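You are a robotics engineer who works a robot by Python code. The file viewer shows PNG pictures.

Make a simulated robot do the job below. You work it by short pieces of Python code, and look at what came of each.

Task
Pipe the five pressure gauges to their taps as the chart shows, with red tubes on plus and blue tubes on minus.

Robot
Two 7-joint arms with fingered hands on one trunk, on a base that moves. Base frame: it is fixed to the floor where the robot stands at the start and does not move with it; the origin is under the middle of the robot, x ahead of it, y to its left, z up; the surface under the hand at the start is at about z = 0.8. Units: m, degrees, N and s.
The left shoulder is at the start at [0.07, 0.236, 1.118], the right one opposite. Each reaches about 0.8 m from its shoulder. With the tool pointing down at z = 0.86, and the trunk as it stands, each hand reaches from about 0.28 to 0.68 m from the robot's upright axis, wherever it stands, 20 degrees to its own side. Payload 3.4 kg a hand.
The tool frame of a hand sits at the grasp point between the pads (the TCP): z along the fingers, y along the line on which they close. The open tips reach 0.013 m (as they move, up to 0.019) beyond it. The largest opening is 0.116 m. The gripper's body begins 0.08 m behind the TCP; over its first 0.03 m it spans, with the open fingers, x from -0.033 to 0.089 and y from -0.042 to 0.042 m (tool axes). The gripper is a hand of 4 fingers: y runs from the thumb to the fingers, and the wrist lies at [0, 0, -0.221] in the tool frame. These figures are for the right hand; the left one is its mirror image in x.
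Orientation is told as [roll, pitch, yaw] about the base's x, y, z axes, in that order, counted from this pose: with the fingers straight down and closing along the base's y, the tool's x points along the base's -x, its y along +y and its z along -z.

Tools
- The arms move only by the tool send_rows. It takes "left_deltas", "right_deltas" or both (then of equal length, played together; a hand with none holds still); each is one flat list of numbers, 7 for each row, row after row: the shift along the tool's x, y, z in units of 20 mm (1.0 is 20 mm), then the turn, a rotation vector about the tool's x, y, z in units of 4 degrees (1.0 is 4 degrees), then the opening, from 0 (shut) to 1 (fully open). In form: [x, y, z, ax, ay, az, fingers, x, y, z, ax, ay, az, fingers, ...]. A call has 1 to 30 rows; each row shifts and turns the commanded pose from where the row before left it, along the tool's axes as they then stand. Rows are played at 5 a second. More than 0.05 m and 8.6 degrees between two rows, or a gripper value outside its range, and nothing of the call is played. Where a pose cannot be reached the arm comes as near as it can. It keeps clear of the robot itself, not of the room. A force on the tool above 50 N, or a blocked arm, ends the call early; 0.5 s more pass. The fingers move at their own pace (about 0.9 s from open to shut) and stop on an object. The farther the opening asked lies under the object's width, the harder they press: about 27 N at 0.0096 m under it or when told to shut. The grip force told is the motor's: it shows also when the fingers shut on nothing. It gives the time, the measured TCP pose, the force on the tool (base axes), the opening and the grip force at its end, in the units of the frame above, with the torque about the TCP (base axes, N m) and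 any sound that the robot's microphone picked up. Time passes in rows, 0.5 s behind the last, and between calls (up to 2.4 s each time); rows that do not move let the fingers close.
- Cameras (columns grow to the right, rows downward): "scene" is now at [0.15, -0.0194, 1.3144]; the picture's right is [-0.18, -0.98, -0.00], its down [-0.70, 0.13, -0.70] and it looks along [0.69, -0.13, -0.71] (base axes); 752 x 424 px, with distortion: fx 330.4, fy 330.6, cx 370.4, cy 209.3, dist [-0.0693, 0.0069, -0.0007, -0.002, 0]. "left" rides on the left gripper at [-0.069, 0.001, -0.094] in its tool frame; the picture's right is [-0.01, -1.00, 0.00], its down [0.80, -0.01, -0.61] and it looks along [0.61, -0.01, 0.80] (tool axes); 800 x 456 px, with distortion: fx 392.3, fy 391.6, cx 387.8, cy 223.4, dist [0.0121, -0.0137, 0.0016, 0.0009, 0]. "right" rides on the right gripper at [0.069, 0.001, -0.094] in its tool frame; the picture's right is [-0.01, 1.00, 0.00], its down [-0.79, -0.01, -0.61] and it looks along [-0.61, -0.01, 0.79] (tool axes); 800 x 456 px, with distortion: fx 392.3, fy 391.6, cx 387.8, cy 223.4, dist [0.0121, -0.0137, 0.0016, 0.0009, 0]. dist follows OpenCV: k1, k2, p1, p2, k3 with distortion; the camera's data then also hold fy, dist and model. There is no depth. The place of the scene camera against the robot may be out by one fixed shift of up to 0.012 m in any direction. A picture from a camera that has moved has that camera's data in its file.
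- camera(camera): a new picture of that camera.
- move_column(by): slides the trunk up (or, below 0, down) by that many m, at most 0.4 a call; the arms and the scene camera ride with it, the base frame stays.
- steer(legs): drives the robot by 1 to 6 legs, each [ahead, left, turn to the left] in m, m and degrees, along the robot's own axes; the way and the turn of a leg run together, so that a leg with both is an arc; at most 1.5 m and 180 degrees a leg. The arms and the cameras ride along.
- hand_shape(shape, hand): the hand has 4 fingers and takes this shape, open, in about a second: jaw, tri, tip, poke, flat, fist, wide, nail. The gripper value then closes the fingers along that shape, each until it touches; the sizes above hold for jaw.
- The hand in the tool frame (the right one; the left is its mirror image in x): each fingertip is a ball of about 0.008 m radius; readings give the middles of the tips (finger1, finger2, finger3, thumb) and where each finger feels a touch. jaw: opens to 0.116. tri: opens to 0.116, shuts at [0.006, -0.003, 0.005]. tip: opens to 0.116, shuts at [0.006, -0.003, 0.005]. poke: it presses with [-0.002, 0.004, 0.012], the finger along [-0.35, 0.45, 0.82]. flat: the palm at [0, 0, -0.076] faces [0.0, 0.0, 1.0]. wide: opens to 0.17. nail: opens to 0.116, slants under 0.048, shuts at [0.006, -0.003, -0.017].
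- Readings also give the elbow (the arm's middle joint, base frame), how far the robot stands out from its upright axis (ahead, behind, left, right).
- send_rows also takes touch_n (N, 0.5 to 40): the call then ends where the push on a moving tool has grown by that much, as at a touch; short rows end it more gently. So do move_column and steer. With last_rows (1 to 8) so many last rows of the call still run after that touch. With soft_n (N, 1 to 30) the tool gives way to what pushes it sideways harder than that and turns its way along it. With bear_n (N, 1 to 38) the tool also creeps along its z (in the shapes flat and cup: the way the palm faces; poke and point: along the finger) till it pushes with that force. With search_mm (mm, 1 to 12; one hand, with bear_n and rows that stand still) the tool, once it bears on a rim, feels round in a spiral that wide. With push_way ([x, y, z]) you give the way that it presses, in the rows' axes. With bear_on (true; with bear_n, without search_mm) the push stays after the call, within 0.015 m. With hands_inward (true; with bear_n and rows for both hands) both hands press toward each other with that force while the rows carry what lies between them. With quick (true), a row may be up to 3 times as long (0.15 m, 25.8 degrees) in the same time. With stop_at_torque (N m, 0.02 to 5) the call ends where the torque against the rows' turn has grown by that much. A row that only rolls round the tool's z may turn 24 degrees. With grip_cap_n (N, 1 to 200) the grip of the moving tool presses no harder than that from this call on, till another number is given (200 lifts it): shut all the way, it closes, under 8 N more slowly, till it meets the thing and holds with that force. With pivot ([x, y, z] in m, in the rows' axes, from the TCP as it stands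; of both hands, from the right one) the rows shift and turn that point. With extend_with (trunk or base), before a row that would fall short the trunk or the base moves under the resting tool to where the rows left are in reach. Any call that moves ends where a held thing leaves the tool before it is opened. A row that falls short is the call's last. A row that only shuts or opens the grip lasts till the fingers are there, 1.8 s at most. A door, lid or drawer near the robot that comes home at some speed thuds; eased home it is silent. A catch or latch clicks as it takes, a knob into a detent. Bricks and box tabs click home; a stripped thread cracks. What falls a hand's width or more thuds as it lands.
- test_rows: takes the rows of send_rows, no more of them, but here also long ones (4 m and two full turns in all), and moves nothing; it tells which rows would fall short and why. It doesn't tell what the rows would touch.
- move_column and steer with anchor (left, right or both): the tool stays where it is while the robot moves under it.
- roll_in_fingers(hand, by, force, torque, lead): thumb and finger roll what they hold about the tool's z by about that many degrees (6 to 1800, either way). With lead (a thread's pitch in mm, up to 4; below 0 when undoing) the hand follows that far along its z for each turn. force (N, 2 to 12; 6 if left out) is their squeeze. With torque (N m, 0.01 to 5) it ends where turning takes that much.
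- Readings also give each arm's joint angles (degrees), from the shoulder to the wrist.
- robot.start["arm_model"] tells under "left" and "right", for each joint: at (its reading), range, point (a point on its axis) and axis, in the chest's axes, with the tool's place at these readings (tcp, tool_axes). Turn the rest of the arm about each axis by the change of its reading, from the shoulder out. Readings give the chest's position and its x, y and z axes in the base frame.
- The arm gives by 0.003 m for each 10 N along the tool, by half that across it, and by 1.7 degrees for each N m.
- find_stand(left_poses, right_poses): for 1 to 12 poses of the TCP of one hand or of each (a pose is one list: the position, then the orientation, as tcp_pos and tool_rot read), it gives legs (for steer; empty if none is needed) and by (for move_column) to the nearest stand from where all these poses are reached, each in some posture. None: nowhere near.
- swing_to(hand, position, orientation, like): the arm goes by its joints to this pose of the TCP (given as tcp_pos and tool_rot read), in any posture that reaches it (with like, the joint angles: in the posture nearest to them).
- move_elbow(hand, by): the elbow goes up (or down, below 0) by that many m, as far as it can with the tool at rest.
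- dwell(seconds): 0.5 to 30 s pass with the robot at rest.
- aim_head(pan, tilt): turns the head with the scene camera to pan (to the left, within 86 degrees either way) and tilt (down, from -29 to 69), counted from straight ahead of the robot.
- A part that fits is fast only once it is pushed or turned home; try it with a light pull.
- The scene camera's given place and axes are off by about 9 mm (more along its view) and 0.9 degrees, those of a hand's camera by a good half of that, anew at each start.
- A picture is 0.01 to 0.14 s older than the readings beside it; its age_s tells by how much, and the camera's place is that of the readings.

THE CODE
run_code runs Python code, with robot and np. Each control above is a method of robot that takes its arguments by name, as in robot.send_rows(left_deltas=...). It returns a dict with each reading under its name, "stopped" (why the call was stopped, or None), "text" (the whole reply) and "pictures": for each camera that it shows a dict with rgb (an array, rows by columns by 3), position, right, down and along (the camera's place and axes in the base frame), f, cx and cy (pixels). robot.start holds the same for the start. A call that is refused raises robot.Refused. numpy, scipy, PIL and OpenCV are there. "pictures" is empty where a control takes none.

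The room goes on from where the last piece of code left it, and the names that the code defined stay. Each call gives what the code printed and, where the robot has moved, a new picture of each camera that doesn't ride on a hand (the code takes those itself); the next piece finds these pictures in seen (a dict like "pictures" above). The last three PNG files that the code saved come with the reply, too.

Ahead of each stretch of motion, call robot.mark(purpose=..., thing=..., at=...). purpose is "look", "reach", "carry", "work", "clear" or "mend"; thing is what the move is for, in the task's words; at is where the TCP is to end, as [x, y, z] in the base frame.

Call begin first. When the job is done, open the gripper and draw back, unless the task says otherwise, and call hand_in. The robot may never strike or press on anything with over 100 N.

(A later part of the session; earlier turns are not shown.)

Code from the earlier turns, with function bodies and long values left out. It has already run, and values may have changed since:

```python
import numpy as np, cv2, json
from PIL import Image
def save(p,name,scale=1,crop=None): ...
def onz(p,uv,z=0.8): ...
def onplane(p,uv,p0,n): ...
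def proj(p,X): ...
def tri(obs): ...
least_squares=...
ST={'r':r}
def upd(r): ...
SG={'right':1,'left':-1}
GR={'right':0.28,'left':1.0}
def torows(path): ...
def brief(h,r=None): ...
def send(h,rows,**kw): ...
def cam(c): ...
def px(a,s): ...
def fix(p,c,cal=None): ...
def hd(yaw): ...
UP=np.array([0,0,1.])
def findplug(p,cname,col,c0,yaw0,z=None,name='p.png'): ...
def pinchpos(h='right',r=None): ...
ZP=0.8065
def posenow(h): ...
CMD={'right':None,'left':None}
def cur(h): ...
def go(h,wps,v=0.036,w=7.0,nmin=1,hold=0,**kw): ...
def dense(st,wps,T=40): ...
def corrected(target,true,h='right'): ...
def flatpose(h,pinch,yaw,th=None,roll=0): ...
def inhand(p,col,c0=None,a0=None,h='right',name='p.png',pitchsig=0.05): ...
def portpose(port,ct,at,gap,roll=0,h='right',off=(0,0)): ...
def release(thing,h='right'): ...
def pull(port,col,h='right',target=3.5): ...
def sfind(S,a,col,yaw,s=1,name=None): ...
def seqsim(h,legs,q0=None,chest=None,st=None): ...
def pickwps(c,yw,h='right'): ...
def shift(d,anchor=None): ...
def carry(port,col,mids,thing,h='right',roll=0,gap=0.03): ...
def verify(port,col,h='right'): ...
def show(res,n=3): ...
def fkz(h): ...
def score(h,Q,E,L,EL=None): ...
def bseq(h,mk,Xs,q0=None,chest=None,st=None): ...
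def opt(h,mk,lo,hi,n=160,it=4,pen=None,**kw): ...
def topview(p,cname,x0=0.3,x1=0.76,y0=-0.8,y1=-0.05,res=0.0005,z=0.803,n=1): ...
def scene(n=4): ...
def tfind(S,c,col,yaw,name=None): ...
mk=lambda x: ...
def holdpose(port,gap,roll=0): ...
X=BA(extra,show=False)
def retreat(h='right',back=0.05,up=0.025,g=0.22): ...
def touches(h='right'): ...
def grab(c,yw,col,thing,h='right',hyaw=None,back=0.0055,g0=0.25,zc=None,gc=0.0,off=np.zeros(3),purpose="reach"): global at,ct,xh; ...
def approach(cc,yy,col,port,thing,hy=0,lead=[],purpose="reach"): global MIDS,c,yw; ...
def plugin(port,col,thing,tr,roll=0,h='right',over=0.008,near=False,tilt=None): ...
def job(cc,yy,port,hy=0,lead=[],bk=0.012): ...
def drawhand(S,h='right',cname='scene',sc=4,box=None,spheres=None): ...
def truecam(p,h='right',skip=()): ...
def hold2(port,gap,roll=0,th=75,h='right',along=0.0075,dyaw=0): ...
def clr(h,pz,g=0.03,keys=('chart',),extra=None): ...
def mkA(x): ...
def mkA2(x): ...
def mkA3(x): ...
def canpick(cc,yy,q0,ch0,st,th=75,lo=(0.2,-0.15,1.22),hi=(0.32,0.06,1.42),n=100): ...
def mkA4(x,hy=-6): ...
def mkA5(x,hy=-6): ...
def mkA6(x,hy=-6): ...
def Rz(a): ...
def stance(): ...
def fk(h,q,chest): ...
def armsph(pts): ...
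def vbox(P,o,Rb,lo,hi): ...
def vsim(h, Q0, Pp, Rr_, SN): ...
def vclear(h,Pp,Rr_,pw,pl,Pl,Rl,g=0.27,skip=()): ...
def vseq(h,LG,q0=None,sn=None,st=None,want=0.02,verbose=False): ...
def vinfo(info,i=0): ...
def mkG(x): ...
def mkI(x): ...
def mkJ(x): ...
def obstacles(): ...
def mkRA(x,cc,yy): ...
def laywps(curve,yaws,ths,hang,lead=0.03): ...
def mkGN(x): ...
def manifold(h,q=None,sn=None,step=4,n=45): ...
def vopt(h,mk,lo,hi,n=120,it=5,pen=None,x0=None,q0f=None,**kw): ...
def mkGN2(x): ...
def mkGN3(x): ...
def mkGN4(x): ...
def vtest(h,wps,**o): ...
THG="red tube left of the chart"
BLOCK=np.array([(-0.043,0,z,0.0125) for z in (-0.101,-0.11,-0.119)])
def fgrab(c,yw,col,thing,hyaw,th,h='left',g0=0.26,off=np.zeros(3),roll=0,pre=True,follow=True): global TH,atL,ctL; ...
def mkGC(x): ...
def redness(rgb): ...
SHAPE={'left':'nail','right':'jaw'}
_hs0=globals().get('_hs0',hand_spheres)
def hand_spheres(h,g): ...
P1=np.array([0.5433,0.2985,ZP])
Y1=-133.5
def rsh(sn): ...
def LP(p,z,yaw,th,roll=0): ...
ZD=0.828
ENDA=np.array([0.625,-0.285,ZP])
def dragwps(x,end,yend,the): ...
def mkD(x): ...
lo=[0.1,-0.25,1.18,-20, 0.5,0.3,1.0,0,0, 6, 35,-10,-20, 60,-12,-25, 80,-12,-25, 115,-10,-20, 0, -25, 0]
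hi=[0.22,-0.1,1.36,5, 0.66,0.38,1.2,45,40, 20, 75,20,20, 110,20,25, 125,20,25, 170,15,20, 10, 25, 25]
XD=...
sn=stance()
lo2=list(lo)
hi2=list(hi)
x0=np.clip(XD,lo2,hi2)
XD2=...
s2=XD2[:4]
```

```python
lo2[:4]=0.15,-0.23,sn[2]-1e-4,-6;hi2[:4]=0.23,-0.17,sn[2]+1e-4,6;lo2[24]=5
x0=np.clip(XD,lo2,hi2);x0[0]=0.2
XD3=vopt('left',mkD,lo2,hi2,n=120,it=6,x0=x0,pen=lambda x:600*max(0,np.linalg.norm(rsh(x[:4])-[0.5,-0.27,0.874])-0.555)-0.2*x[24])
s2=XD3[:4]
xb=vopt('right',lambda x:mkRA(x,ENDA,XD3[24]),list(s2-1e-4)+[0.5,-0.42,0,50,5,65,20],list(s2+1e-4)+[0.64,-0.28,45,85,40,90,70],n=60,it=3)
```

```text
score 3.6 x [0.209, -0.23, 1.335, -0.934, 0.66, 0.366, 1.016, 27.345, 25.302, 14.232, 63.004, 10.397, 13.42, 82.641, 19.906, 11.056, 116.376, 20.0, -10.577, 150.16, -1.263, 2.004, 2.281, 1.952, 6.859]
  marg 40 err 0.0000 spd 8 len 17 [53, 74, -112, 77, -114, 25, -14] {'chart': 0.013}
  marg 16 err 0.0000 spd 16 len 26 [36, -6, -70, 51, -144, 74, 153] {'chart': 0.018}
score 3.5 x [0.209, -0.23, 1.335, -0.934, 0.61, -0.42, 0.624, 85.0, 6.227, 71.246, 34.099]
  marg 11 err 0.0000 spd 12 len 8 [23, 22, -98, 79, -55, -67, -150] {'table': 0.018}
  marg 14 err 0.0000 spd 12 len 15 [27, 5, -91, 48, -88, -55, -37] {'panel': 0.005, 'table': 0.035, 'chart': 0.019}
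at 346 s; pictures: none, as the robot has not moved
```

```python
robot.mark(purpose="mend",thing=THG,at=list(LP(P1,ZP,Y1+180,14)[0]))
sn=stance();shift([0.209-sn[0],-0.228-sn[1],0])
x=XD3;wp=[LP((0.65,0.352),1.03,27,24)+(0.21,),LP(P1,ZP+0.05,Y1+180,14)+(0.21,)]
if vtest('left',wp+[LP(P1,ZP,Y1+180,14)],g=0.22):
    go('left',wp);L=cam('left');save(L,'l.png',1.5);c,yw=findplug(L,'left','r',P1,Y1);print(ST['r']['left_fingertips'])
```

```text
steer None
base [0.1993, -0.229, -0.3] chest [0.2031, -0.2298, 1.3356]
right t 348.1 p [0.6378, -0.4578, 1.0418] rot [1.0, 74.9, -177.9] F [-0.2, 0.2, -0.2] w 0.0305 gf 0.0 q [34.8, 71.6, -92.3, 133.7, -46.1, -69.2, -160.3] stop None []
  marg 41 err 0.0000 spd 8 len 16 [53, 72, -111, 75, -111, 26, -17] {'chart': 0.013}
18 ['every row is in reach']
left t 352.0 p [0.5587, 0.3161, 0.8467] rot [0.0, -13.9, 46.3] F [0.8, -0.4, 1.5] w 0.024 gf 0.0 q [59.6, 82.1, -109.3, 87.2, -113.5, 33.8, -19.9] stop None []
plug [0.5433 0.2953 0.8065] -131.1 fill 0.99
[[-0.0184, 0.0206, -0.0176], [0.0193, 0.0197, -0.0169], [0.0195, -0.0207, -0.0167], [-0.0194, -0.0199, -0.0173]]
at 352 s; pictures: scene, l.png, p.png
```

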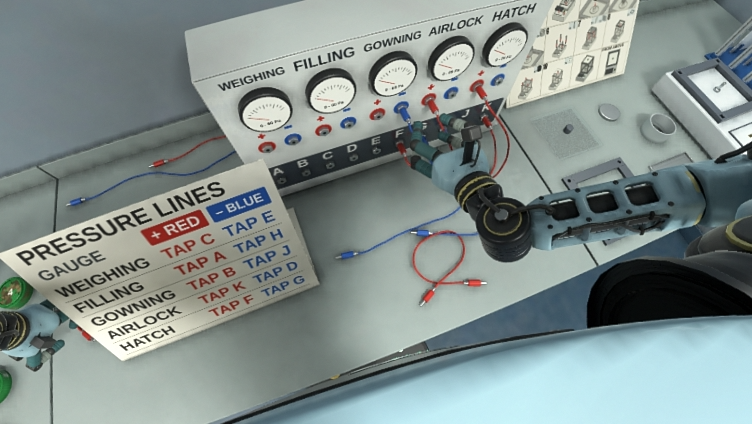

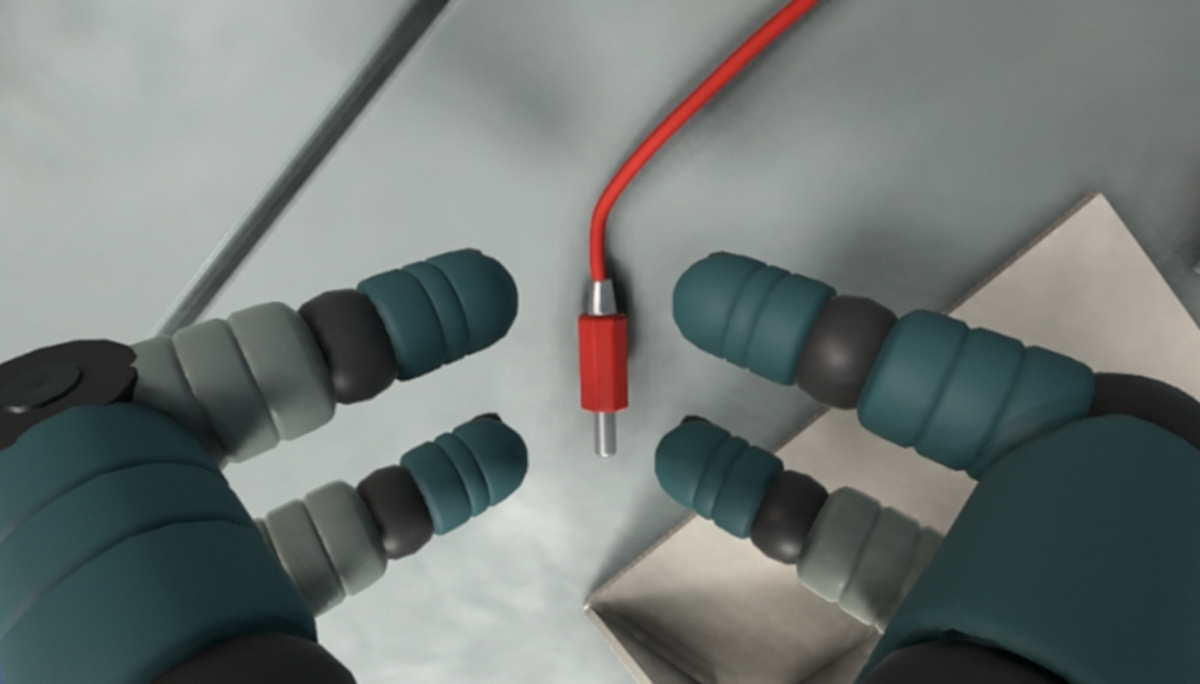

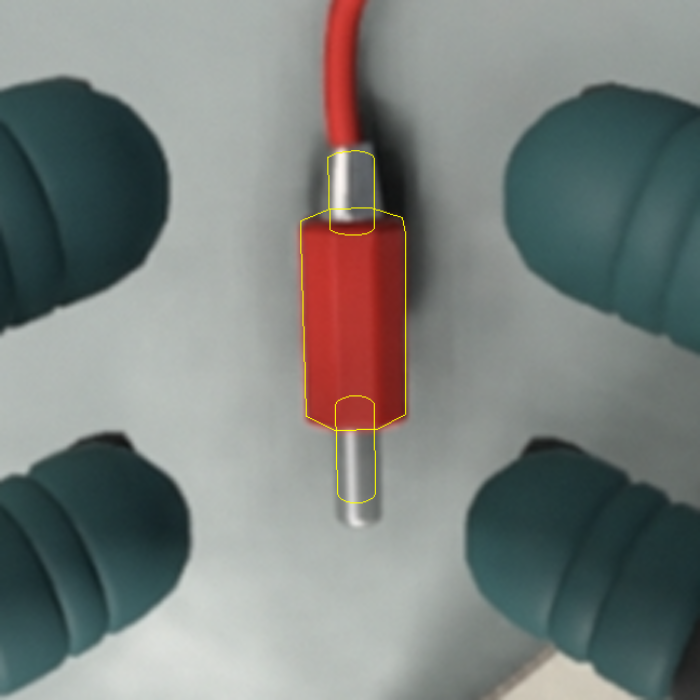

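```python
def ngrab(c,hy,th,thing,h='left',off=np.zeros(3),roll=0,cap=6,purpose="reach",zt=0.0025):
    g=np.array(c)+off;g[2]=ZP+zt;tr=posenow(h);fp=lambda z:corrected(flatpose(h,g+z*UP,hy,th,roll),tr,h)
    robot.mark(purpose=purpose,thing=thing,at=list(fp(0)[0]))
    if pinchpos(h)[2]>g[2]+0.022: go(h,[fp(0.022),fp(0.008)],v=0.016)
    CMD[h]=CMD[h];tr=posenow(h)
    r=go(h,[fp(0.003),fp(-0.005)],v=0.004,w=4,touch_n=2.5);tc=touches(h);print(pinchpos(h),g,tc)
    if not r['stopped'] or pinchpos(h)[2]>g[2]+0.0025 or (tc[1] is None and tc[2] is None): print('STOP: no proper touch');save(cam(h),'l.png',1.5);return False
    r=send(h,[[0,0,0,0,0,0,0]]*3,grip_cap_n=cap,bear_n=3);CMD[h]=None
    return pinchok(h)
def pinchok(h='left',pic=True):
    ft=np.array(ST['r'][h+'_fingertips']);tc=touches(h);w=abs(ft[1,1]-ft[2,1])
    if pic: save(cam(h),'l.png',1.5)
    if tc[1] is None or tc[2] is None: print('no touch',w,ft);return False
    o=(np.array(tc[1])+tc[2]-ft[1]-ft[2])/2;print('pinch width',round(w,4),'contact offset mm',(o*1000).round(1));return 0.021<w<0.029
ok=ngrab(c,yw+180,14,THG,purpose="mend")
```

```text
left t 353.4 p [0.5593, 0.3111, 0.8046] rot [0.3, -14.1, 49.0] F [0.6, 0.1, 0.2] w 0.024 gf 0.1 q [54.6, 74.2, -110.2, 78.9, -114.5, 29.2, -13.5] stop None []
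left t 354.8 p [0.559, 0.3105, 0.7977] rot [-0.3, -14.2, 49.1] F [0.1, 0.6, 0.7] w 0.0239 gf 0.1 q [53.5, 73.5, -110.2, 77.8, -114.8, 27.7, -12.9] stop stopped in row 4 (left hand): the force on the tool changed by as much as was asked; the commanded pose now lies on the row's line, as far along as the tool got ['left_touch: [-, [0.0231, 0.0176, -0.0084], -, -]', "stopped in row 4 (left hand): the force on the tool changed by as much as was asked; the commanded pose now lies on the row's line, as far along as the tool got"]
[0.5442 0.2936 0.8091] [0.5433 0.2953 0.809 ] [None, [0.0231, 0.0176, -0.0084], None, None]
left t 356.4 p [0.5593, 0.3119, 0.7964] rot [-0.3, -14.2, 49.1] F [0.1, 0.3, 1.5] w 0.0022 gf 6.0 q [53.4, 73.2, -110.2, 77.4, -114.3, 27.5, -13.3] stop None ['left_touch: [-, [0.0184, 0.0072, -0.017], [0.0193, -0.0071, -0.0166], -]']
pinch width 0.0237 contact offset mm [0.6 0.5 1.3]
at 356 s; pictures: scene, l.png
```

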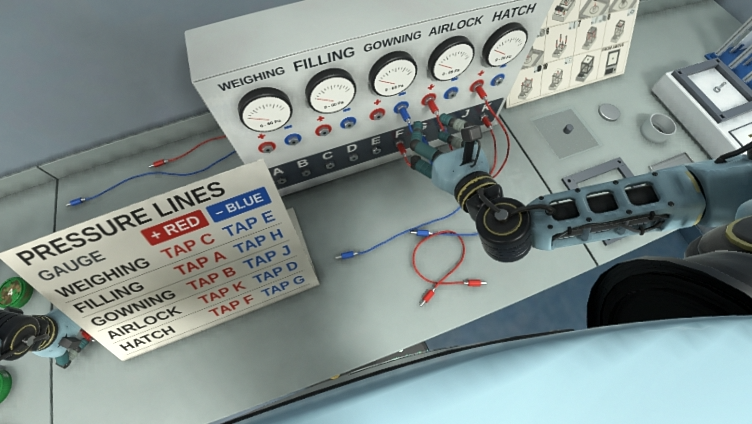

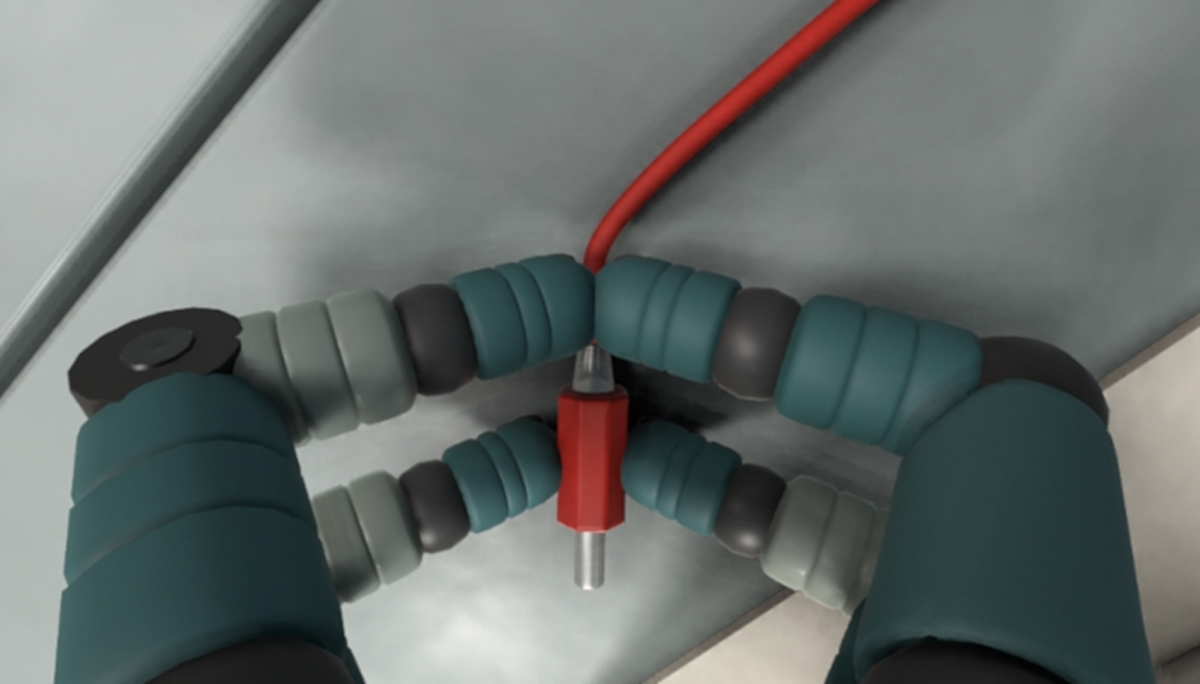

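```python
x=XD3;hy=yw+180;pp_=pinchpos('left')
W=[LP(pp_[:2]+[-0.012,0.004],ZD-0.004,hy,14),LP((0.42,0.315),ZD,x[10],x[11],x[12]),LP((0.37,0.17),ZD,x[13],x[14],x[15]),LP((0.385,-0.08),ZD,x[16],x[17],x[18])]
W2=dragwps(x[10:22],ENDA,8,3)[3:]
sc,info=vseq('left',[[('rows',W,{'g':.08}),('rows',W2,{'g':.08})]]);vinfo(info)
if vtest('left',W,g=0.08):
    robot.mark(purpose="carry",thing=THG,at=list(W2[-1][0]))
    go('left',W,v=0.028);pinchok()
```

```text
marg 16 err 0.0000 spd 15 len 15 [32, 35, -104, 114, -153, 96, 124] {'chart': 0.02}
  marg 13 err 0.0000 spd 17 len 11 [37, -9, -68, 46, -144, 74, 151] {'chart': 0.02}
  marg 16 err 0.0000 spd 15 len 15 [32, 35, -104, 114, -153, 96, 124] {'chart': 0.02}
17 ['every row is in reach']
left t 361.2 p [0.3766, -0.0609, 0.8175] rot [-11.4, -19.8, 120.1] F [-0.8, 0.3, -0.4] w 0.0022 gf 6.1 q [36.5, 34.0, -109.2, 114.2, -151.0, 95.5, 127.1] stop None ['left_touch: [-, [0.019, 0.0061, -0.0184], [0.018, -0.0077, -0.0187], -]']
pinch width 0.0237 contact offset mm [ 0.2 -0.4 -0.5]
at 361 s; pictures: scene, l.png
```

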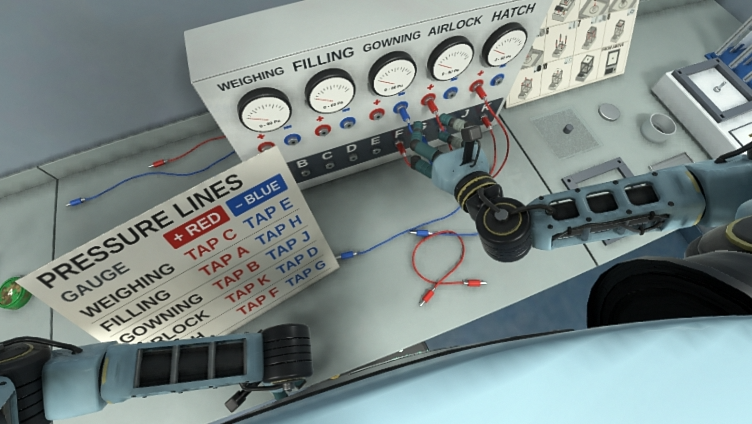

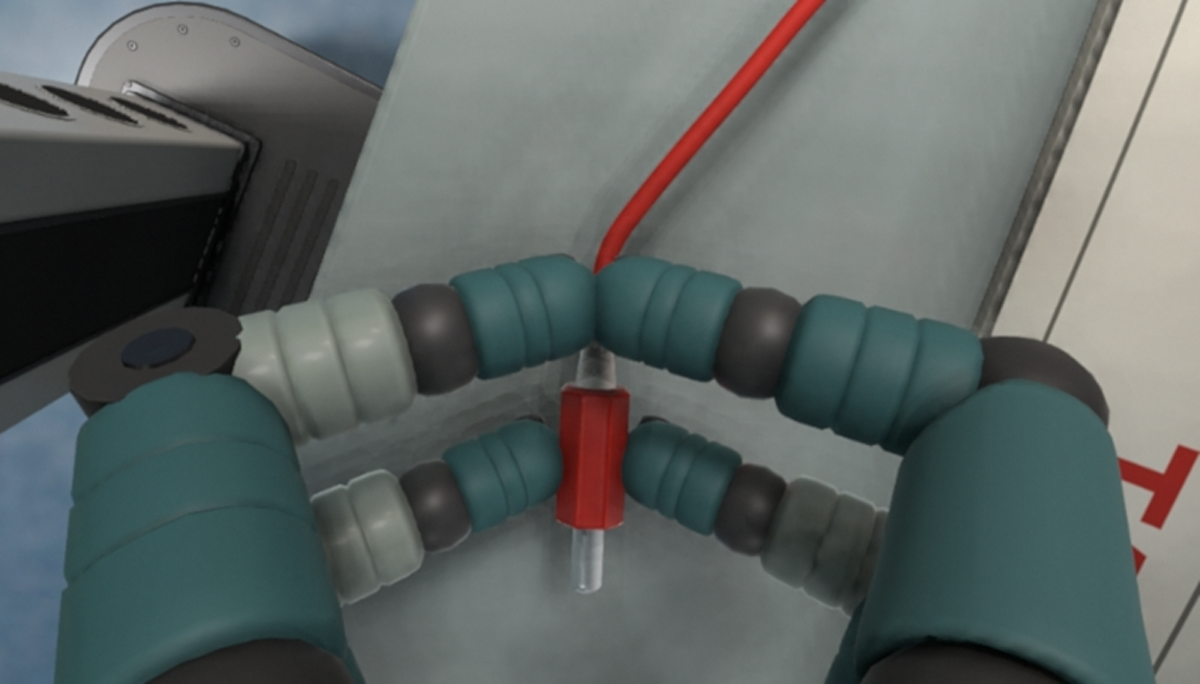

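```python
S=scene(5);q=fix(S,'scene');save(S,'t.png',3.5,(0,120,400,424))
for nm,a,z in [('cBR',(340,265),0.8012),('cTR',(277,146),1.0617),('cTL',(17,277),1.063)]:
    p=onz(q,a,z);print(nm,p.round(3),'was',X[nm].round(3),(p-X[nm]).round(3))
print(ST['r']['text']);save(cam('right'),'r.png',1.5)
```

```text
cBR [ 0.53  -0.243  0.801] was [ 0.505 -0.189  0.801] [ 0.025 -0.054 -0.   ]
cTR [ 0.673 -0.204  1.062] was [ 0.659 -0.179  1.062] [ 0.014 -0.025 -0.   ]
cTL [0.575 0.202 1.063] was [0.626 0.242 1.063] [-0.051 -0.04  -0.   ]
time_s: 361.2
left_tcp_pos: [0.3766, -0.0609, 0.8175]
left_tool_rot: [-11.4, -19.8, 120.1]
left_contact_force: [-0.8, 0.3, -0.4]
left_wrist_torque: [0.0, 0.0, 0.01]
left_grip_width: 0.0022
left_finger_force: 6.1
left_shape: nail
left_fingertips: [[-0.0191, 0.0058, -0.0189], [0.0181, 0.0114, -0.018], [0.0184, -0.0123, -0.0182], [-0.0197, -0.0061, -0.0188]]
left_touch: [-, [0.019, 0.0061, -0.0184], [0.018, -0.0077, -0.0187], -]
left_joint angles: [36.5, 34.0, -109.2, 114.2, -151.0, 95.5, 127.1]
left_elbow: [0.4083, 0.1368, 1.1373]
right_tcp_pos: [0.6386, -0.4582, 1.0396]
right_tool_rot: [0.7, 74.8, -178.1]
right_contact_force: [0.1, -0.3, 0.2]
right_wrist_torque: [-0.01, 0.01, -0.04]
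right_grip_width: 0.0305
right_finger_force: 0.1
right_shape: tip
right_fingertips: [[0.0194, 0.023, 0.0052], [-0.0189, 0.0238, 0.0044], [-0.0191, -0.0229, 0.0056], [0.0193, -0.0231, 0.0042]]
right_joint angles: [34.8, 71.7, -92.2, 133.8, -45.9, -69.1, -160.4]
right_elbow: [0.3312, -0.7166, 1.2441]
left joints allow a turn about the tool's z of: [320.0, -60.0]
trunk travel left (down, up): [-0.841, 0.099]
robot x, y, heading: [0.1994, -0.229, -0.3]
stands out: [0.459, 0.263, 0.434, 0.55]
chest position: [0.2037, -0.2318, 1.335]
chest axes: [[1.0, -0.0004, -0.0013], [0.0004, 1.0, 0.0003], [0.0013, -0.0003, 1.0]]
head pan, tilt: [-18.0, 64.0]
at 361 s; pictures: t.png, r.png
```

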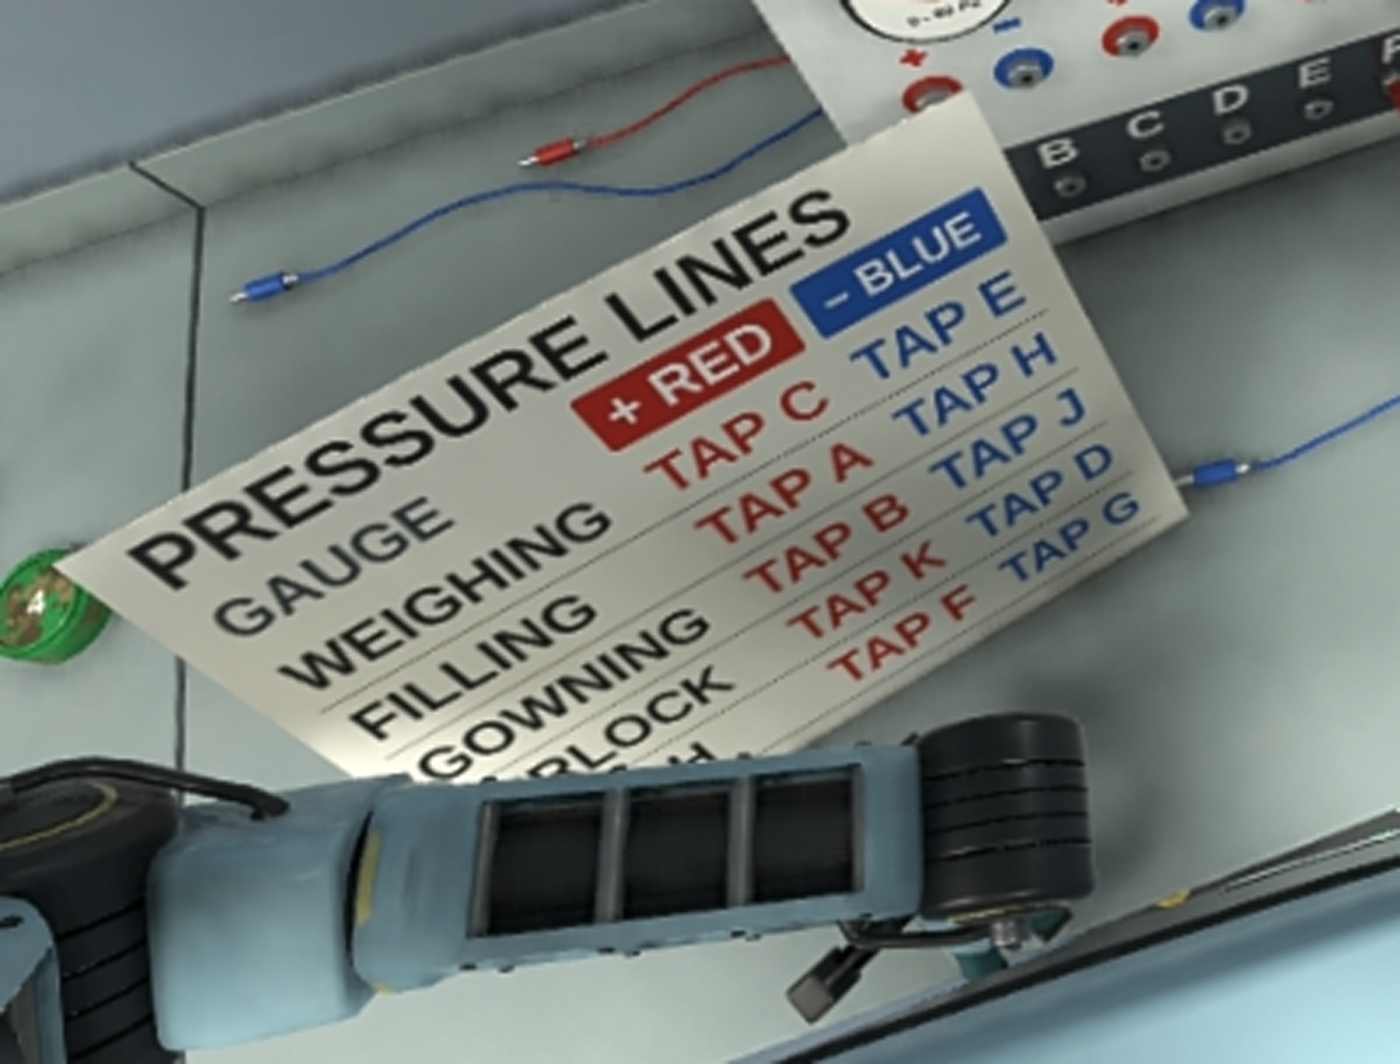

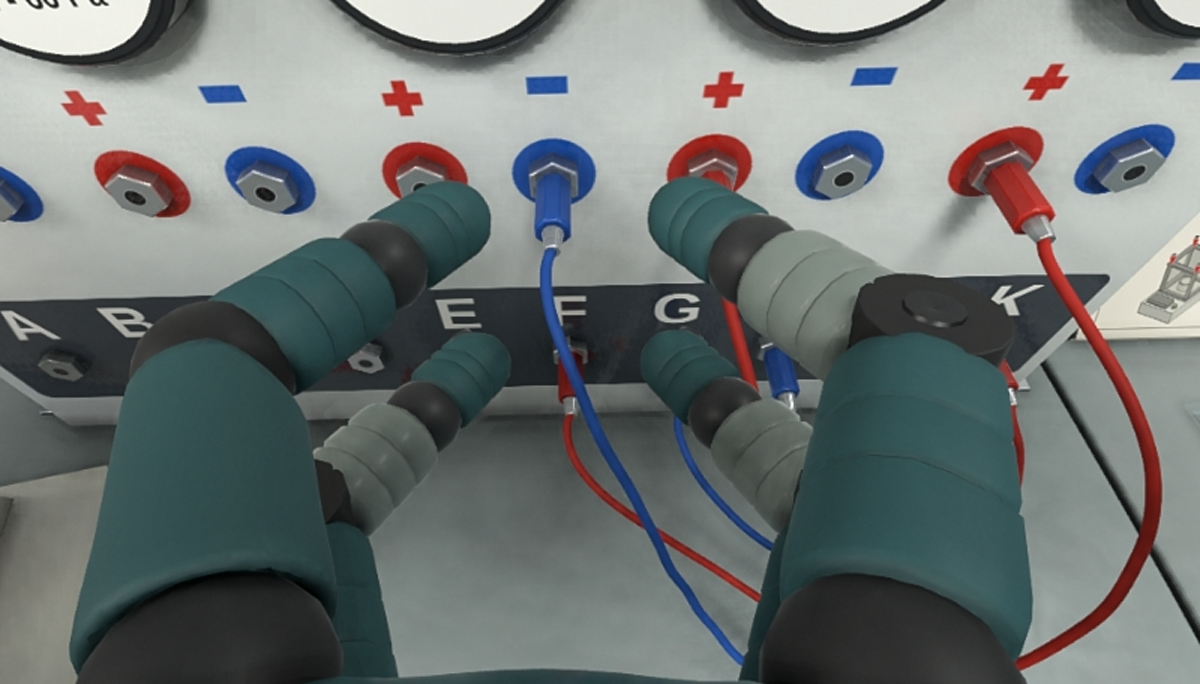

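```python
CK=['cBL','cBR','cBack','cTL','cTR'];X0={k:X[k].copy() for k in CK}
CC0=(X0['cBL']+X0['cBR'])/2+0.095*hd(4.5);CC0[2]=0
def chartpts(x): return {k:Rz(x[2])@(X0[k]-CC0)+CC0+[x[0],x[1],0] for k in CK}
def fitchart(obs,set_=True):
    f=lambda x:np.concatenate([proj(q,chartpts(x)[k])[0]-np.array(a) for q,k,a in obs])
    s=least_squares(f,[0,0,0],x_scale=[.01,.01,1]);print('chart dx,dy mm',(s.x[:2]*1000).round(1),'turn',s.x[2].round(1),'res',np.abs(s.fun).max().round(1))
    if set_: X.update(chartpts(s.x))
    return s.x
CHX=fitchart([(q,'cBR',(339.5,267)),(q,'cTR',(276.5,145.7)),(q,'cTL',(15.5,281.5))]);print({k:X[k].round(3) for k in CK})
def mkB(x): return [('rows',[LP((0.36,0.1),0.90,x[0],x[1],x[2]),LP((0.40,0.29),0.99,x[3],x[4],x[5])],{'g':0.08,'want':0.035})]
xb=vopt('left',mkB,[60,0,-15,20,25,-15],[110,25,20,45,40,10],n=50,it=3)
wp=mkB(xb)[0][1]
if vtest('left',wp,g=0.08,need=0.02):
    robot.mark(purpose="mend",thing=THG,at=list(wp[-1][0]))
    go('left',wp,v=0.028);pinchok()
```

```text
chart dx,dy mm [-19.3 -41.4] turn 10.1 res 0.7
{'cBL': array([0.42 , 0.165, 0.8  ]), 'cBR': array([ 0.525, -0.241,  0.801]), 'cBack': array([ 0.712, -0.193,  0.802]), 'cTL': array([0.568, 0.205, 1.063]), 'cTR': array([ 0.675, -0.204,  1.062])}
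score 2.8 x [87.807, 2.88, 20.0, 34.986, 25.371, -12.357]
  marg 7 err 0.0000 spd 16 len 15 [40, 128, -103, 123, -137, 2, -13] {}
  marg 7 err 0.0000 spd 16 len 15 [40, 128, -103, 123, -137, 2, -13] {}
17 ['every row is in reach']
left t 365.6 p [0.4195, 0.3008, 0.9826] rot [-13.5, -24.9, 40.5] F [-0.6, 0.4, 0.1] w 0.0018 gf 6.7 q [41.5, 128.3, -103.8, 124.4, -140.8, 3.2, -11.6] stop None ['left_touch: [-, [0.0186, 0.0056, -0.0188], [0.0191, -0.0074, -0.0184], -]']
pinch width 0.0237 contact offset mm [ 0.6 -0.4 -0.5]
at 366 s; pictures: scene, l.png
```

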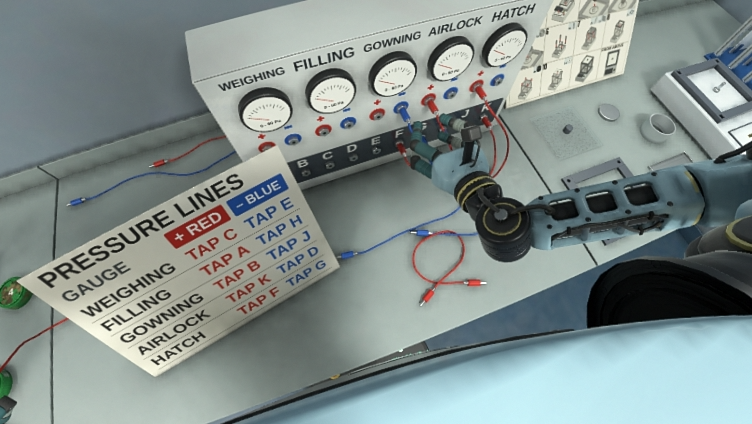

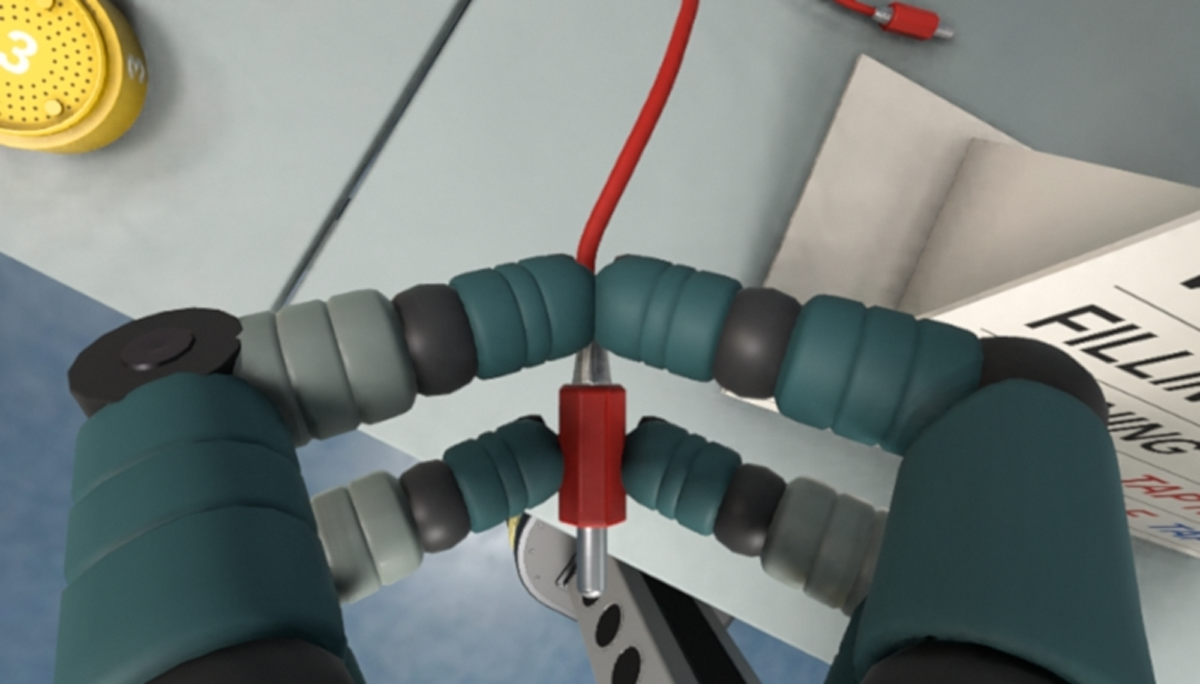

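```python
L=cam('left');q=fix(L,'left');cT,yT=findplug(L,'left','r',onz(q,px((912,22),1.5),ZP),-80);print('foot corner',onz(q,px((862,55),1.5),0.803))
CURVE_A=[(0.675,-0.305),(0.60,-0.325),(0.52,-0.335),(0.445,-0.30),(0.415,-0.23),(0.405,-0.16),(0.40,-0.09)]
sn=stance()
def mkT(x):
    return [('rows',[LP((0.54,0.31),1.13,x[0],x[1]),LP((0.61,0.25),1.24,x[2],x[3]),LP((0.615,0.2),1.32,x[2],x[3]),LP((0.655,0.0),1.32,x[4],x[5]),LP((0.67,-0.27),1.31,x[6],x[7])],{'g':0.08}),
            ('rows',laywps(CURVE_A,([0,0.33,0.66,1],[x[6],x[8],x[10],-88]),([0,0.33,0.66,1],[x[7],x[9],x[11],x[12]]),0.03),{'g':0.08,'want':0.012})]
loT=[-10,10,-30,20,-60,25,-80,30,-100,15,-115,10,14];hiT=[40,50,25,55,0,60,-25,65,-40,70,-60,70,40]
XT=vopt('left',mkT,loT,hiT,n=110,it=5)
```

```text
plug [0.6366 0.2037 0.8065] -63.2 fill 0.96
foot corner [0.6099 0.2122 0.803 ]
score -822.7 x [1.843, 50.0, -3.947, 35.252, -16.07, 48.501, -55.877, 45.027, -87.371, 55.535, -87.016, 10.0, 19.326]
  marg 0 err 0.1524 spd 15 len 26 [-19, 147, 34, 110, -164, -19, 49] {}
  marg 0 err 0.2707 spd 11 len 19 [-66, 146, 21, 131, -164, 37, -25] {'chart': 0.023, 'self': 0.013}
at 366 s; pictures: p.png
```

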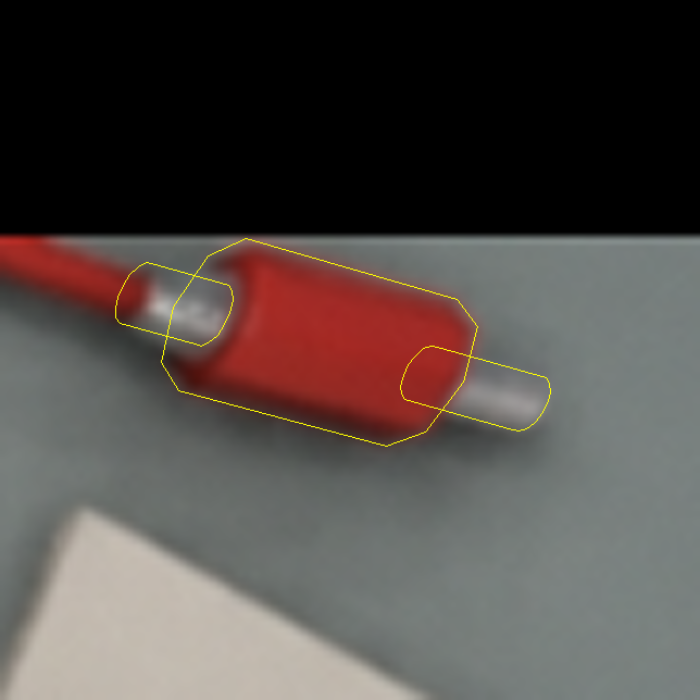

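```python
MF=manifold('left',n=80)
for i in range(0,len(MF),8): print(i,[int(v) for v in MF[i][0]],MF[i][1].round(2))
def mkT(x):
    return [('rows',[LP((x[14],x[15]),x[16],x[0],x[1]),LP((0.61,0.25),1.24,x[2],x[3]),LP((0.615,0.2),1.32,x[2],x[3]),LP((0.655,0.0),1.32,x[4],x[5]),LP((0.67,-0.27),1.31,x[6],x[7])],{'g':0.08}),
            ('rows',laywps(CURVE_A,([0,0.33,0.66,1],[x[6],x[8],x[10],-88]),([0,0.33,0.66,1],[x[7],x[9],x[11],x[12]]),0.03),{'g':0.08,'want':0.012})]
XT=vopt('left',mkT,loT+[0,0.52,0.3,1.0],hiT+[len(MF)-1,0.64,0.36,1.13],n=130,it=6,q0f=lambda x:MF[int(x[13])][0]);print(MF[int(XT[13])])
```

```text
0 [90, 144, -122, 124, -106, 36, -69] [0.06 0.19 1.32]
8 [68, 134, -115, 124, -103, 19, -60] [0.1  0.22 1.39]
16 [49, 129, -107, 124, -112, 7, -43] [0.15 0.24 1.43]
24 [42, 128, -104, 124, -132, 3, -20] [0.17 0.24 1.44]
32 [39, 128, -102, 124, -154, 2, 2] [0.17 0.24 1.44]
score -1.6 x [20.227, 28.987, -0.885, 24.715, -24.349, 28.031, -72.131, 56.663, -81.756, 15.206, -115.0, 10.0, 14.0, 8.696, 0.521, 0.313, 1.089]
  marg 16 err 0.0000 spd 8 len 26 [75, 31, -54, 108, -94, 63, -89] {}
  marg 11 err 0.0000 spd 7 len 19 [47, 47, -119, 115, -154, 45, -80] {'chart': 0.024, 'self': 0.034}
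(array([  68.2865,  134.8513, -115.9575,  124.4112, -103.7085,   19.1737,  -60.1924]), array([0.1047, 0.2196, 1.387 ]))
at 366 s; pictures: none, as the robot has not moved
```

```python
def gos(h,wps,n=30,r0=6,r1=6,**kw):
    """one smooth stretch with speed ramps of r0, r1 rows"""
    st=cur(h);Pp,Rr_,L=dense(st,[w[:2] for w in wps],600)
    wt=np.minimum(1,np.minimum((np.arange(n)+.5)/max(r0,.5),(n-.5-np.arange(n))/max(r1,.5)));s=np.cumsum(wt)/wt.sum()
    g=GR[h];path=[(st[0],st[1],g)]+[(Pp[i],Rr_[i],g) for i in np.clip(np.round(s*600).astype(int)-1,0,599)]
    r=send(h,torows(path),**kw);CMD[h]=None if (r['stopped'] or 'fell short' in r['text']) else path[-1][:2];return r
robot.mark(purpose="carry",thing=THG,at=[0.40,-0.11,0.80])
r=upd(robot.move_elbow(hand='left',by=-0.05));CMD['left']=None;brief('left');print(r['left_elbow'])
q0=np.array(r['left_joint angles'])
x0=XT.copy()
XT=vopt('left',mkT,loT+[0,0.5,0.3,1.0],hiT+[1,0.64,0.36,1.13],n=100,it=4,x0=np.r_[x0[:13],0,x0[14:]])
W=mkT(XT)[0][1]
```

```text
left t 367.2 p [0.4195, 0.3009, 0.9826] rot [-13.5, -24.9, 40.5] F [0.0, 0.1, -0.2] w 0.0018 gf 6.6 q [65.0, 133.9, -114.7, 124.4, -103.7, 17.0, -58.6] stop None ['left_touch: [-, [0.0195, 0.0062, -0.0179], [0.0192, -0.0073, -0.0181], -]']
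[0.1153, 0.2193, 1.3974]
score -1.6 x [11.757, 27.803, 5.2, 26.105, -27.385, 27.025, -64.636, 52.949, -90.119, 15.0, -115.0, 10.0, 14.0, 0.323, 0.519, 0.313, 1.087]
  marg 13 err 0.0000 spd 9 len 26 [75, 27, -52, 109, -103, 70, -78] {}
  marg 11 err 0.0000 spd 7 len 19 [43, 48, -114, 116, -154, 46, -83] {'chart': 0.024, 'self': 0.034}
at 367 s; pictures: scene
```

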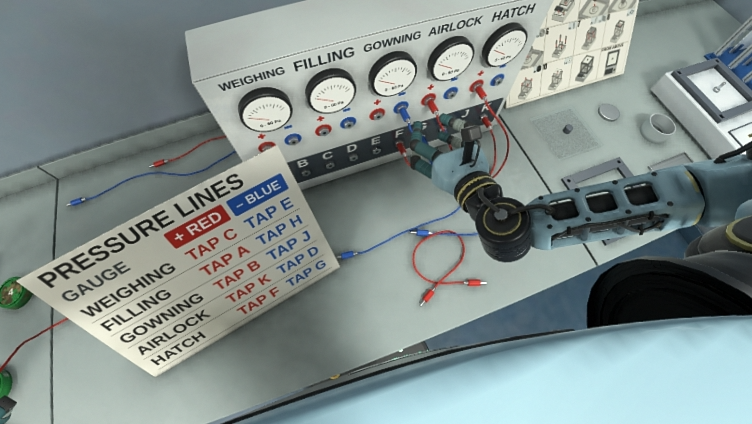

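```python
x=XT;W=[LP((x[14],x[15]),x[16],x[0],x[1]),LP((0.61,0.25),1.22,x[2],x[3]),LP((0.62,0.21),1.27,x[2],x[3]),LP((0.62,0.205),1.315,x[2],x[3])]
if vtest('left',W,g=0.08):
    gos('left',W,n=26,r0=2,r1=12,grip_cap_n=10);pinchok()
    ims=[cam('scene') for i in range(3)];Image.fromarray(cv2.resize(np.hstack([p['rgb'][60:300,0:200] for p in ims]),None,fx=2.2,fy=2.2,interpolation=cv2.INTER_CUBIC)).save('t.png');print(pinchpos('left'))
```

```text
marg 17 err 0.0000 spd 9 len 12 [75, 89, -43, 110, -90, 97, -64] {}
14 ['every row is in reach']
left t 373.0 p [0.6475, 0.2038, 1.3068] rot [0.4, -26.2, 5.0] F [0.0, -0.5, 0.1] w 0.0016 gf 10.0 q [71.6, 88.9, -39.3, 110.9, -91.1, 97.0, -64.0] stop None ['left_touch: [-, [0.0185, 0.0068, -0.0176], [0.0184, -0.006, -0.0183], -]']
pinch width 0.0237 contact offset mm [0.2 0.8 0.1]
[0.6232 0.2016 1.3133]
at 375 s; pictures: scene, l.png, t.png
```

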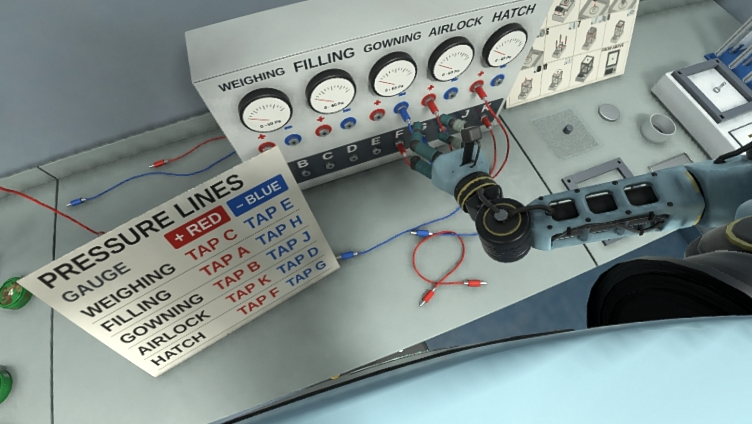

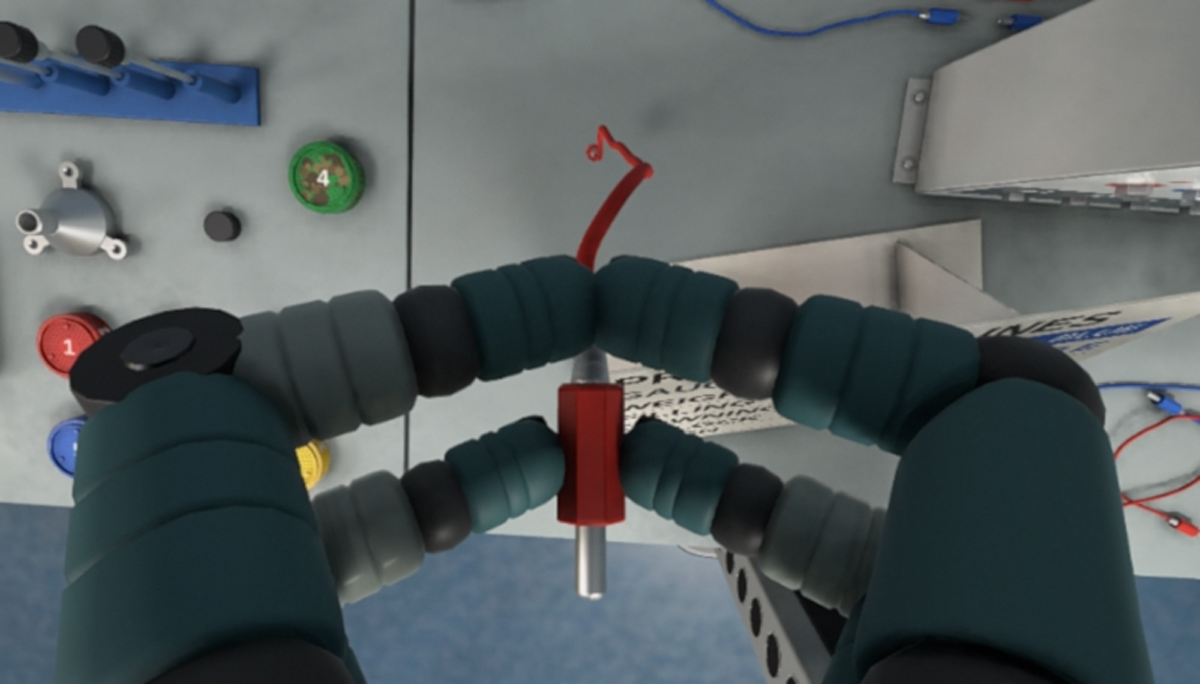

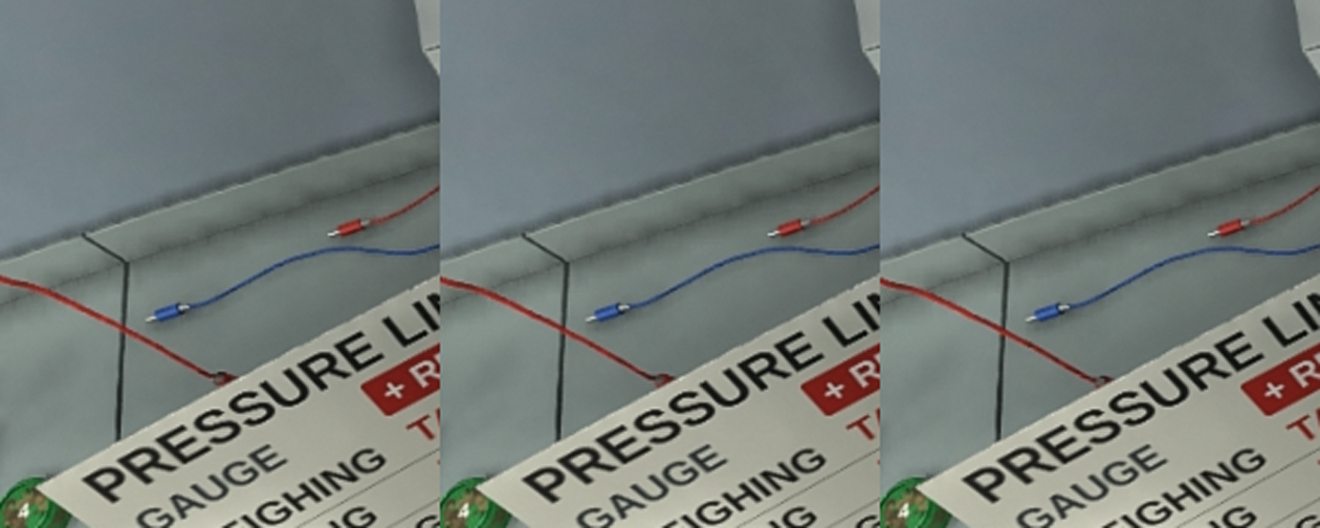

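```python
L=cam('left');ql=fix(L,'left');qs=fix(ims[-1],'scene');pp_=pinchpos('left')
Pb,res=tri([(ql,px((594,152),1.5)),(qs,(101,232))]);print('plug rear',Pb.round(3),res,'rel',(Rz(-5)@(Pb-pp_)).round(3))
Pm=onplane(qs,(20,193),Pb,hd(95));print('tube mid',Pm.round(3))
HANG=Rz(-5)@((Pb+Pm)/2-pp_);HANG[2]=0;print(HANG)
def LT(p,z,yaw,th): return LP(np.array([p[0],p[1],0])-Rz(yaw)@HANG,z,yaw,th)
LH=pp_[2]-(Pb[2]-0.04);print('LH',LH)
def mkT2(x):
    return [('rows',[LT((0.70,0.03),1.31,x[0],x[1]),LT((0.698,-0.13),1.305,x[2],x[3]),LT((0.695,-0.22),1.30,(x[2]+x[4])/2,(x[3]+x[5])/2),LT((0.68,-0.305),1.29,x[4],x[5])],{'g':0.08}),
            ('rows',laywps(CURVE_A,([0,0.33,0.66,1],[x[4],x[6],x[8],-88]),([0,0.33,0.66,1],[x[5],x[7],x[9],x[10]]),HANG[0]*0.8),{'g':0.08,'want':0.012})]
XT2=vopt('left',mkT2,[-50,22,-75,22,-90,22,-105,10,-118,5,5],[-10,36,-30,40,-45,45,-50,50,-70,50,25],n=100,it=4)
W=mkT2(XT2)[0][1]
if abs(HANG[1])<0.02 and 0.03<HANG[0]<0.09 and vtest('left',W,g=0.08):
    gos('left',W,n=30,r0=6,r1=6);pinchok()
```

```text
plug rear [0.725 0.21  0.887] [0.0042, 0.0042] rel [ 0.102 -0.001 -0.426]
tube mid [0.715 0.209 1.072]
[ 0.0973 -0.0005  0.    ]
LH 0.4658987457751469
score 1.7 x [-22.228, 25.59, -30.0, 31.613, -59.936, 26.949, -105.0, 31.372, -118.0, 43.376, 12.74]
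  marg 16 err 0.0000 spd 6 len 12 [83, 25, -57, 107, -95, 95, -70] {}
  marg 11 err 0.0000 spd 13 len 18 [16, 50, -84, 115, -154, 55, -101] {'chart': 0.024}
at 376 s; pictures: none, as the robot has not moved
```

```python
if vtest('left',W,g=0.08):
    gos('left',W,n=30,r0=6,r1=6);pinchok();print(pinchpos('left'))
```

```text
marg 16 err 0.0000 spd 6 len 12 [83, 25, -57, 107, -95, 95, -70] {}
14 ['every row is in reach']
left t 383.5 p [0.6467, -0.2453, 1.2809] rot [0.1, -26.9, -60.0] F [0.2, 0.1, -0.8] w 0.0016 gf 9.4 q [86.1, 25.8, -59.4, 107.9, -94.6, 93.4, -70.2] stop None ['left_touch: [-, [0.0189, 0.0076, -0.0174], [0.019, -0.0058, -0.0183], -]']
pinch width 0.0237 contact offset mm [0.7 1.3 0.3]
[ 0.6344 -0.2241  1.2871]
at 384 s; pictures: scene, l.png
```

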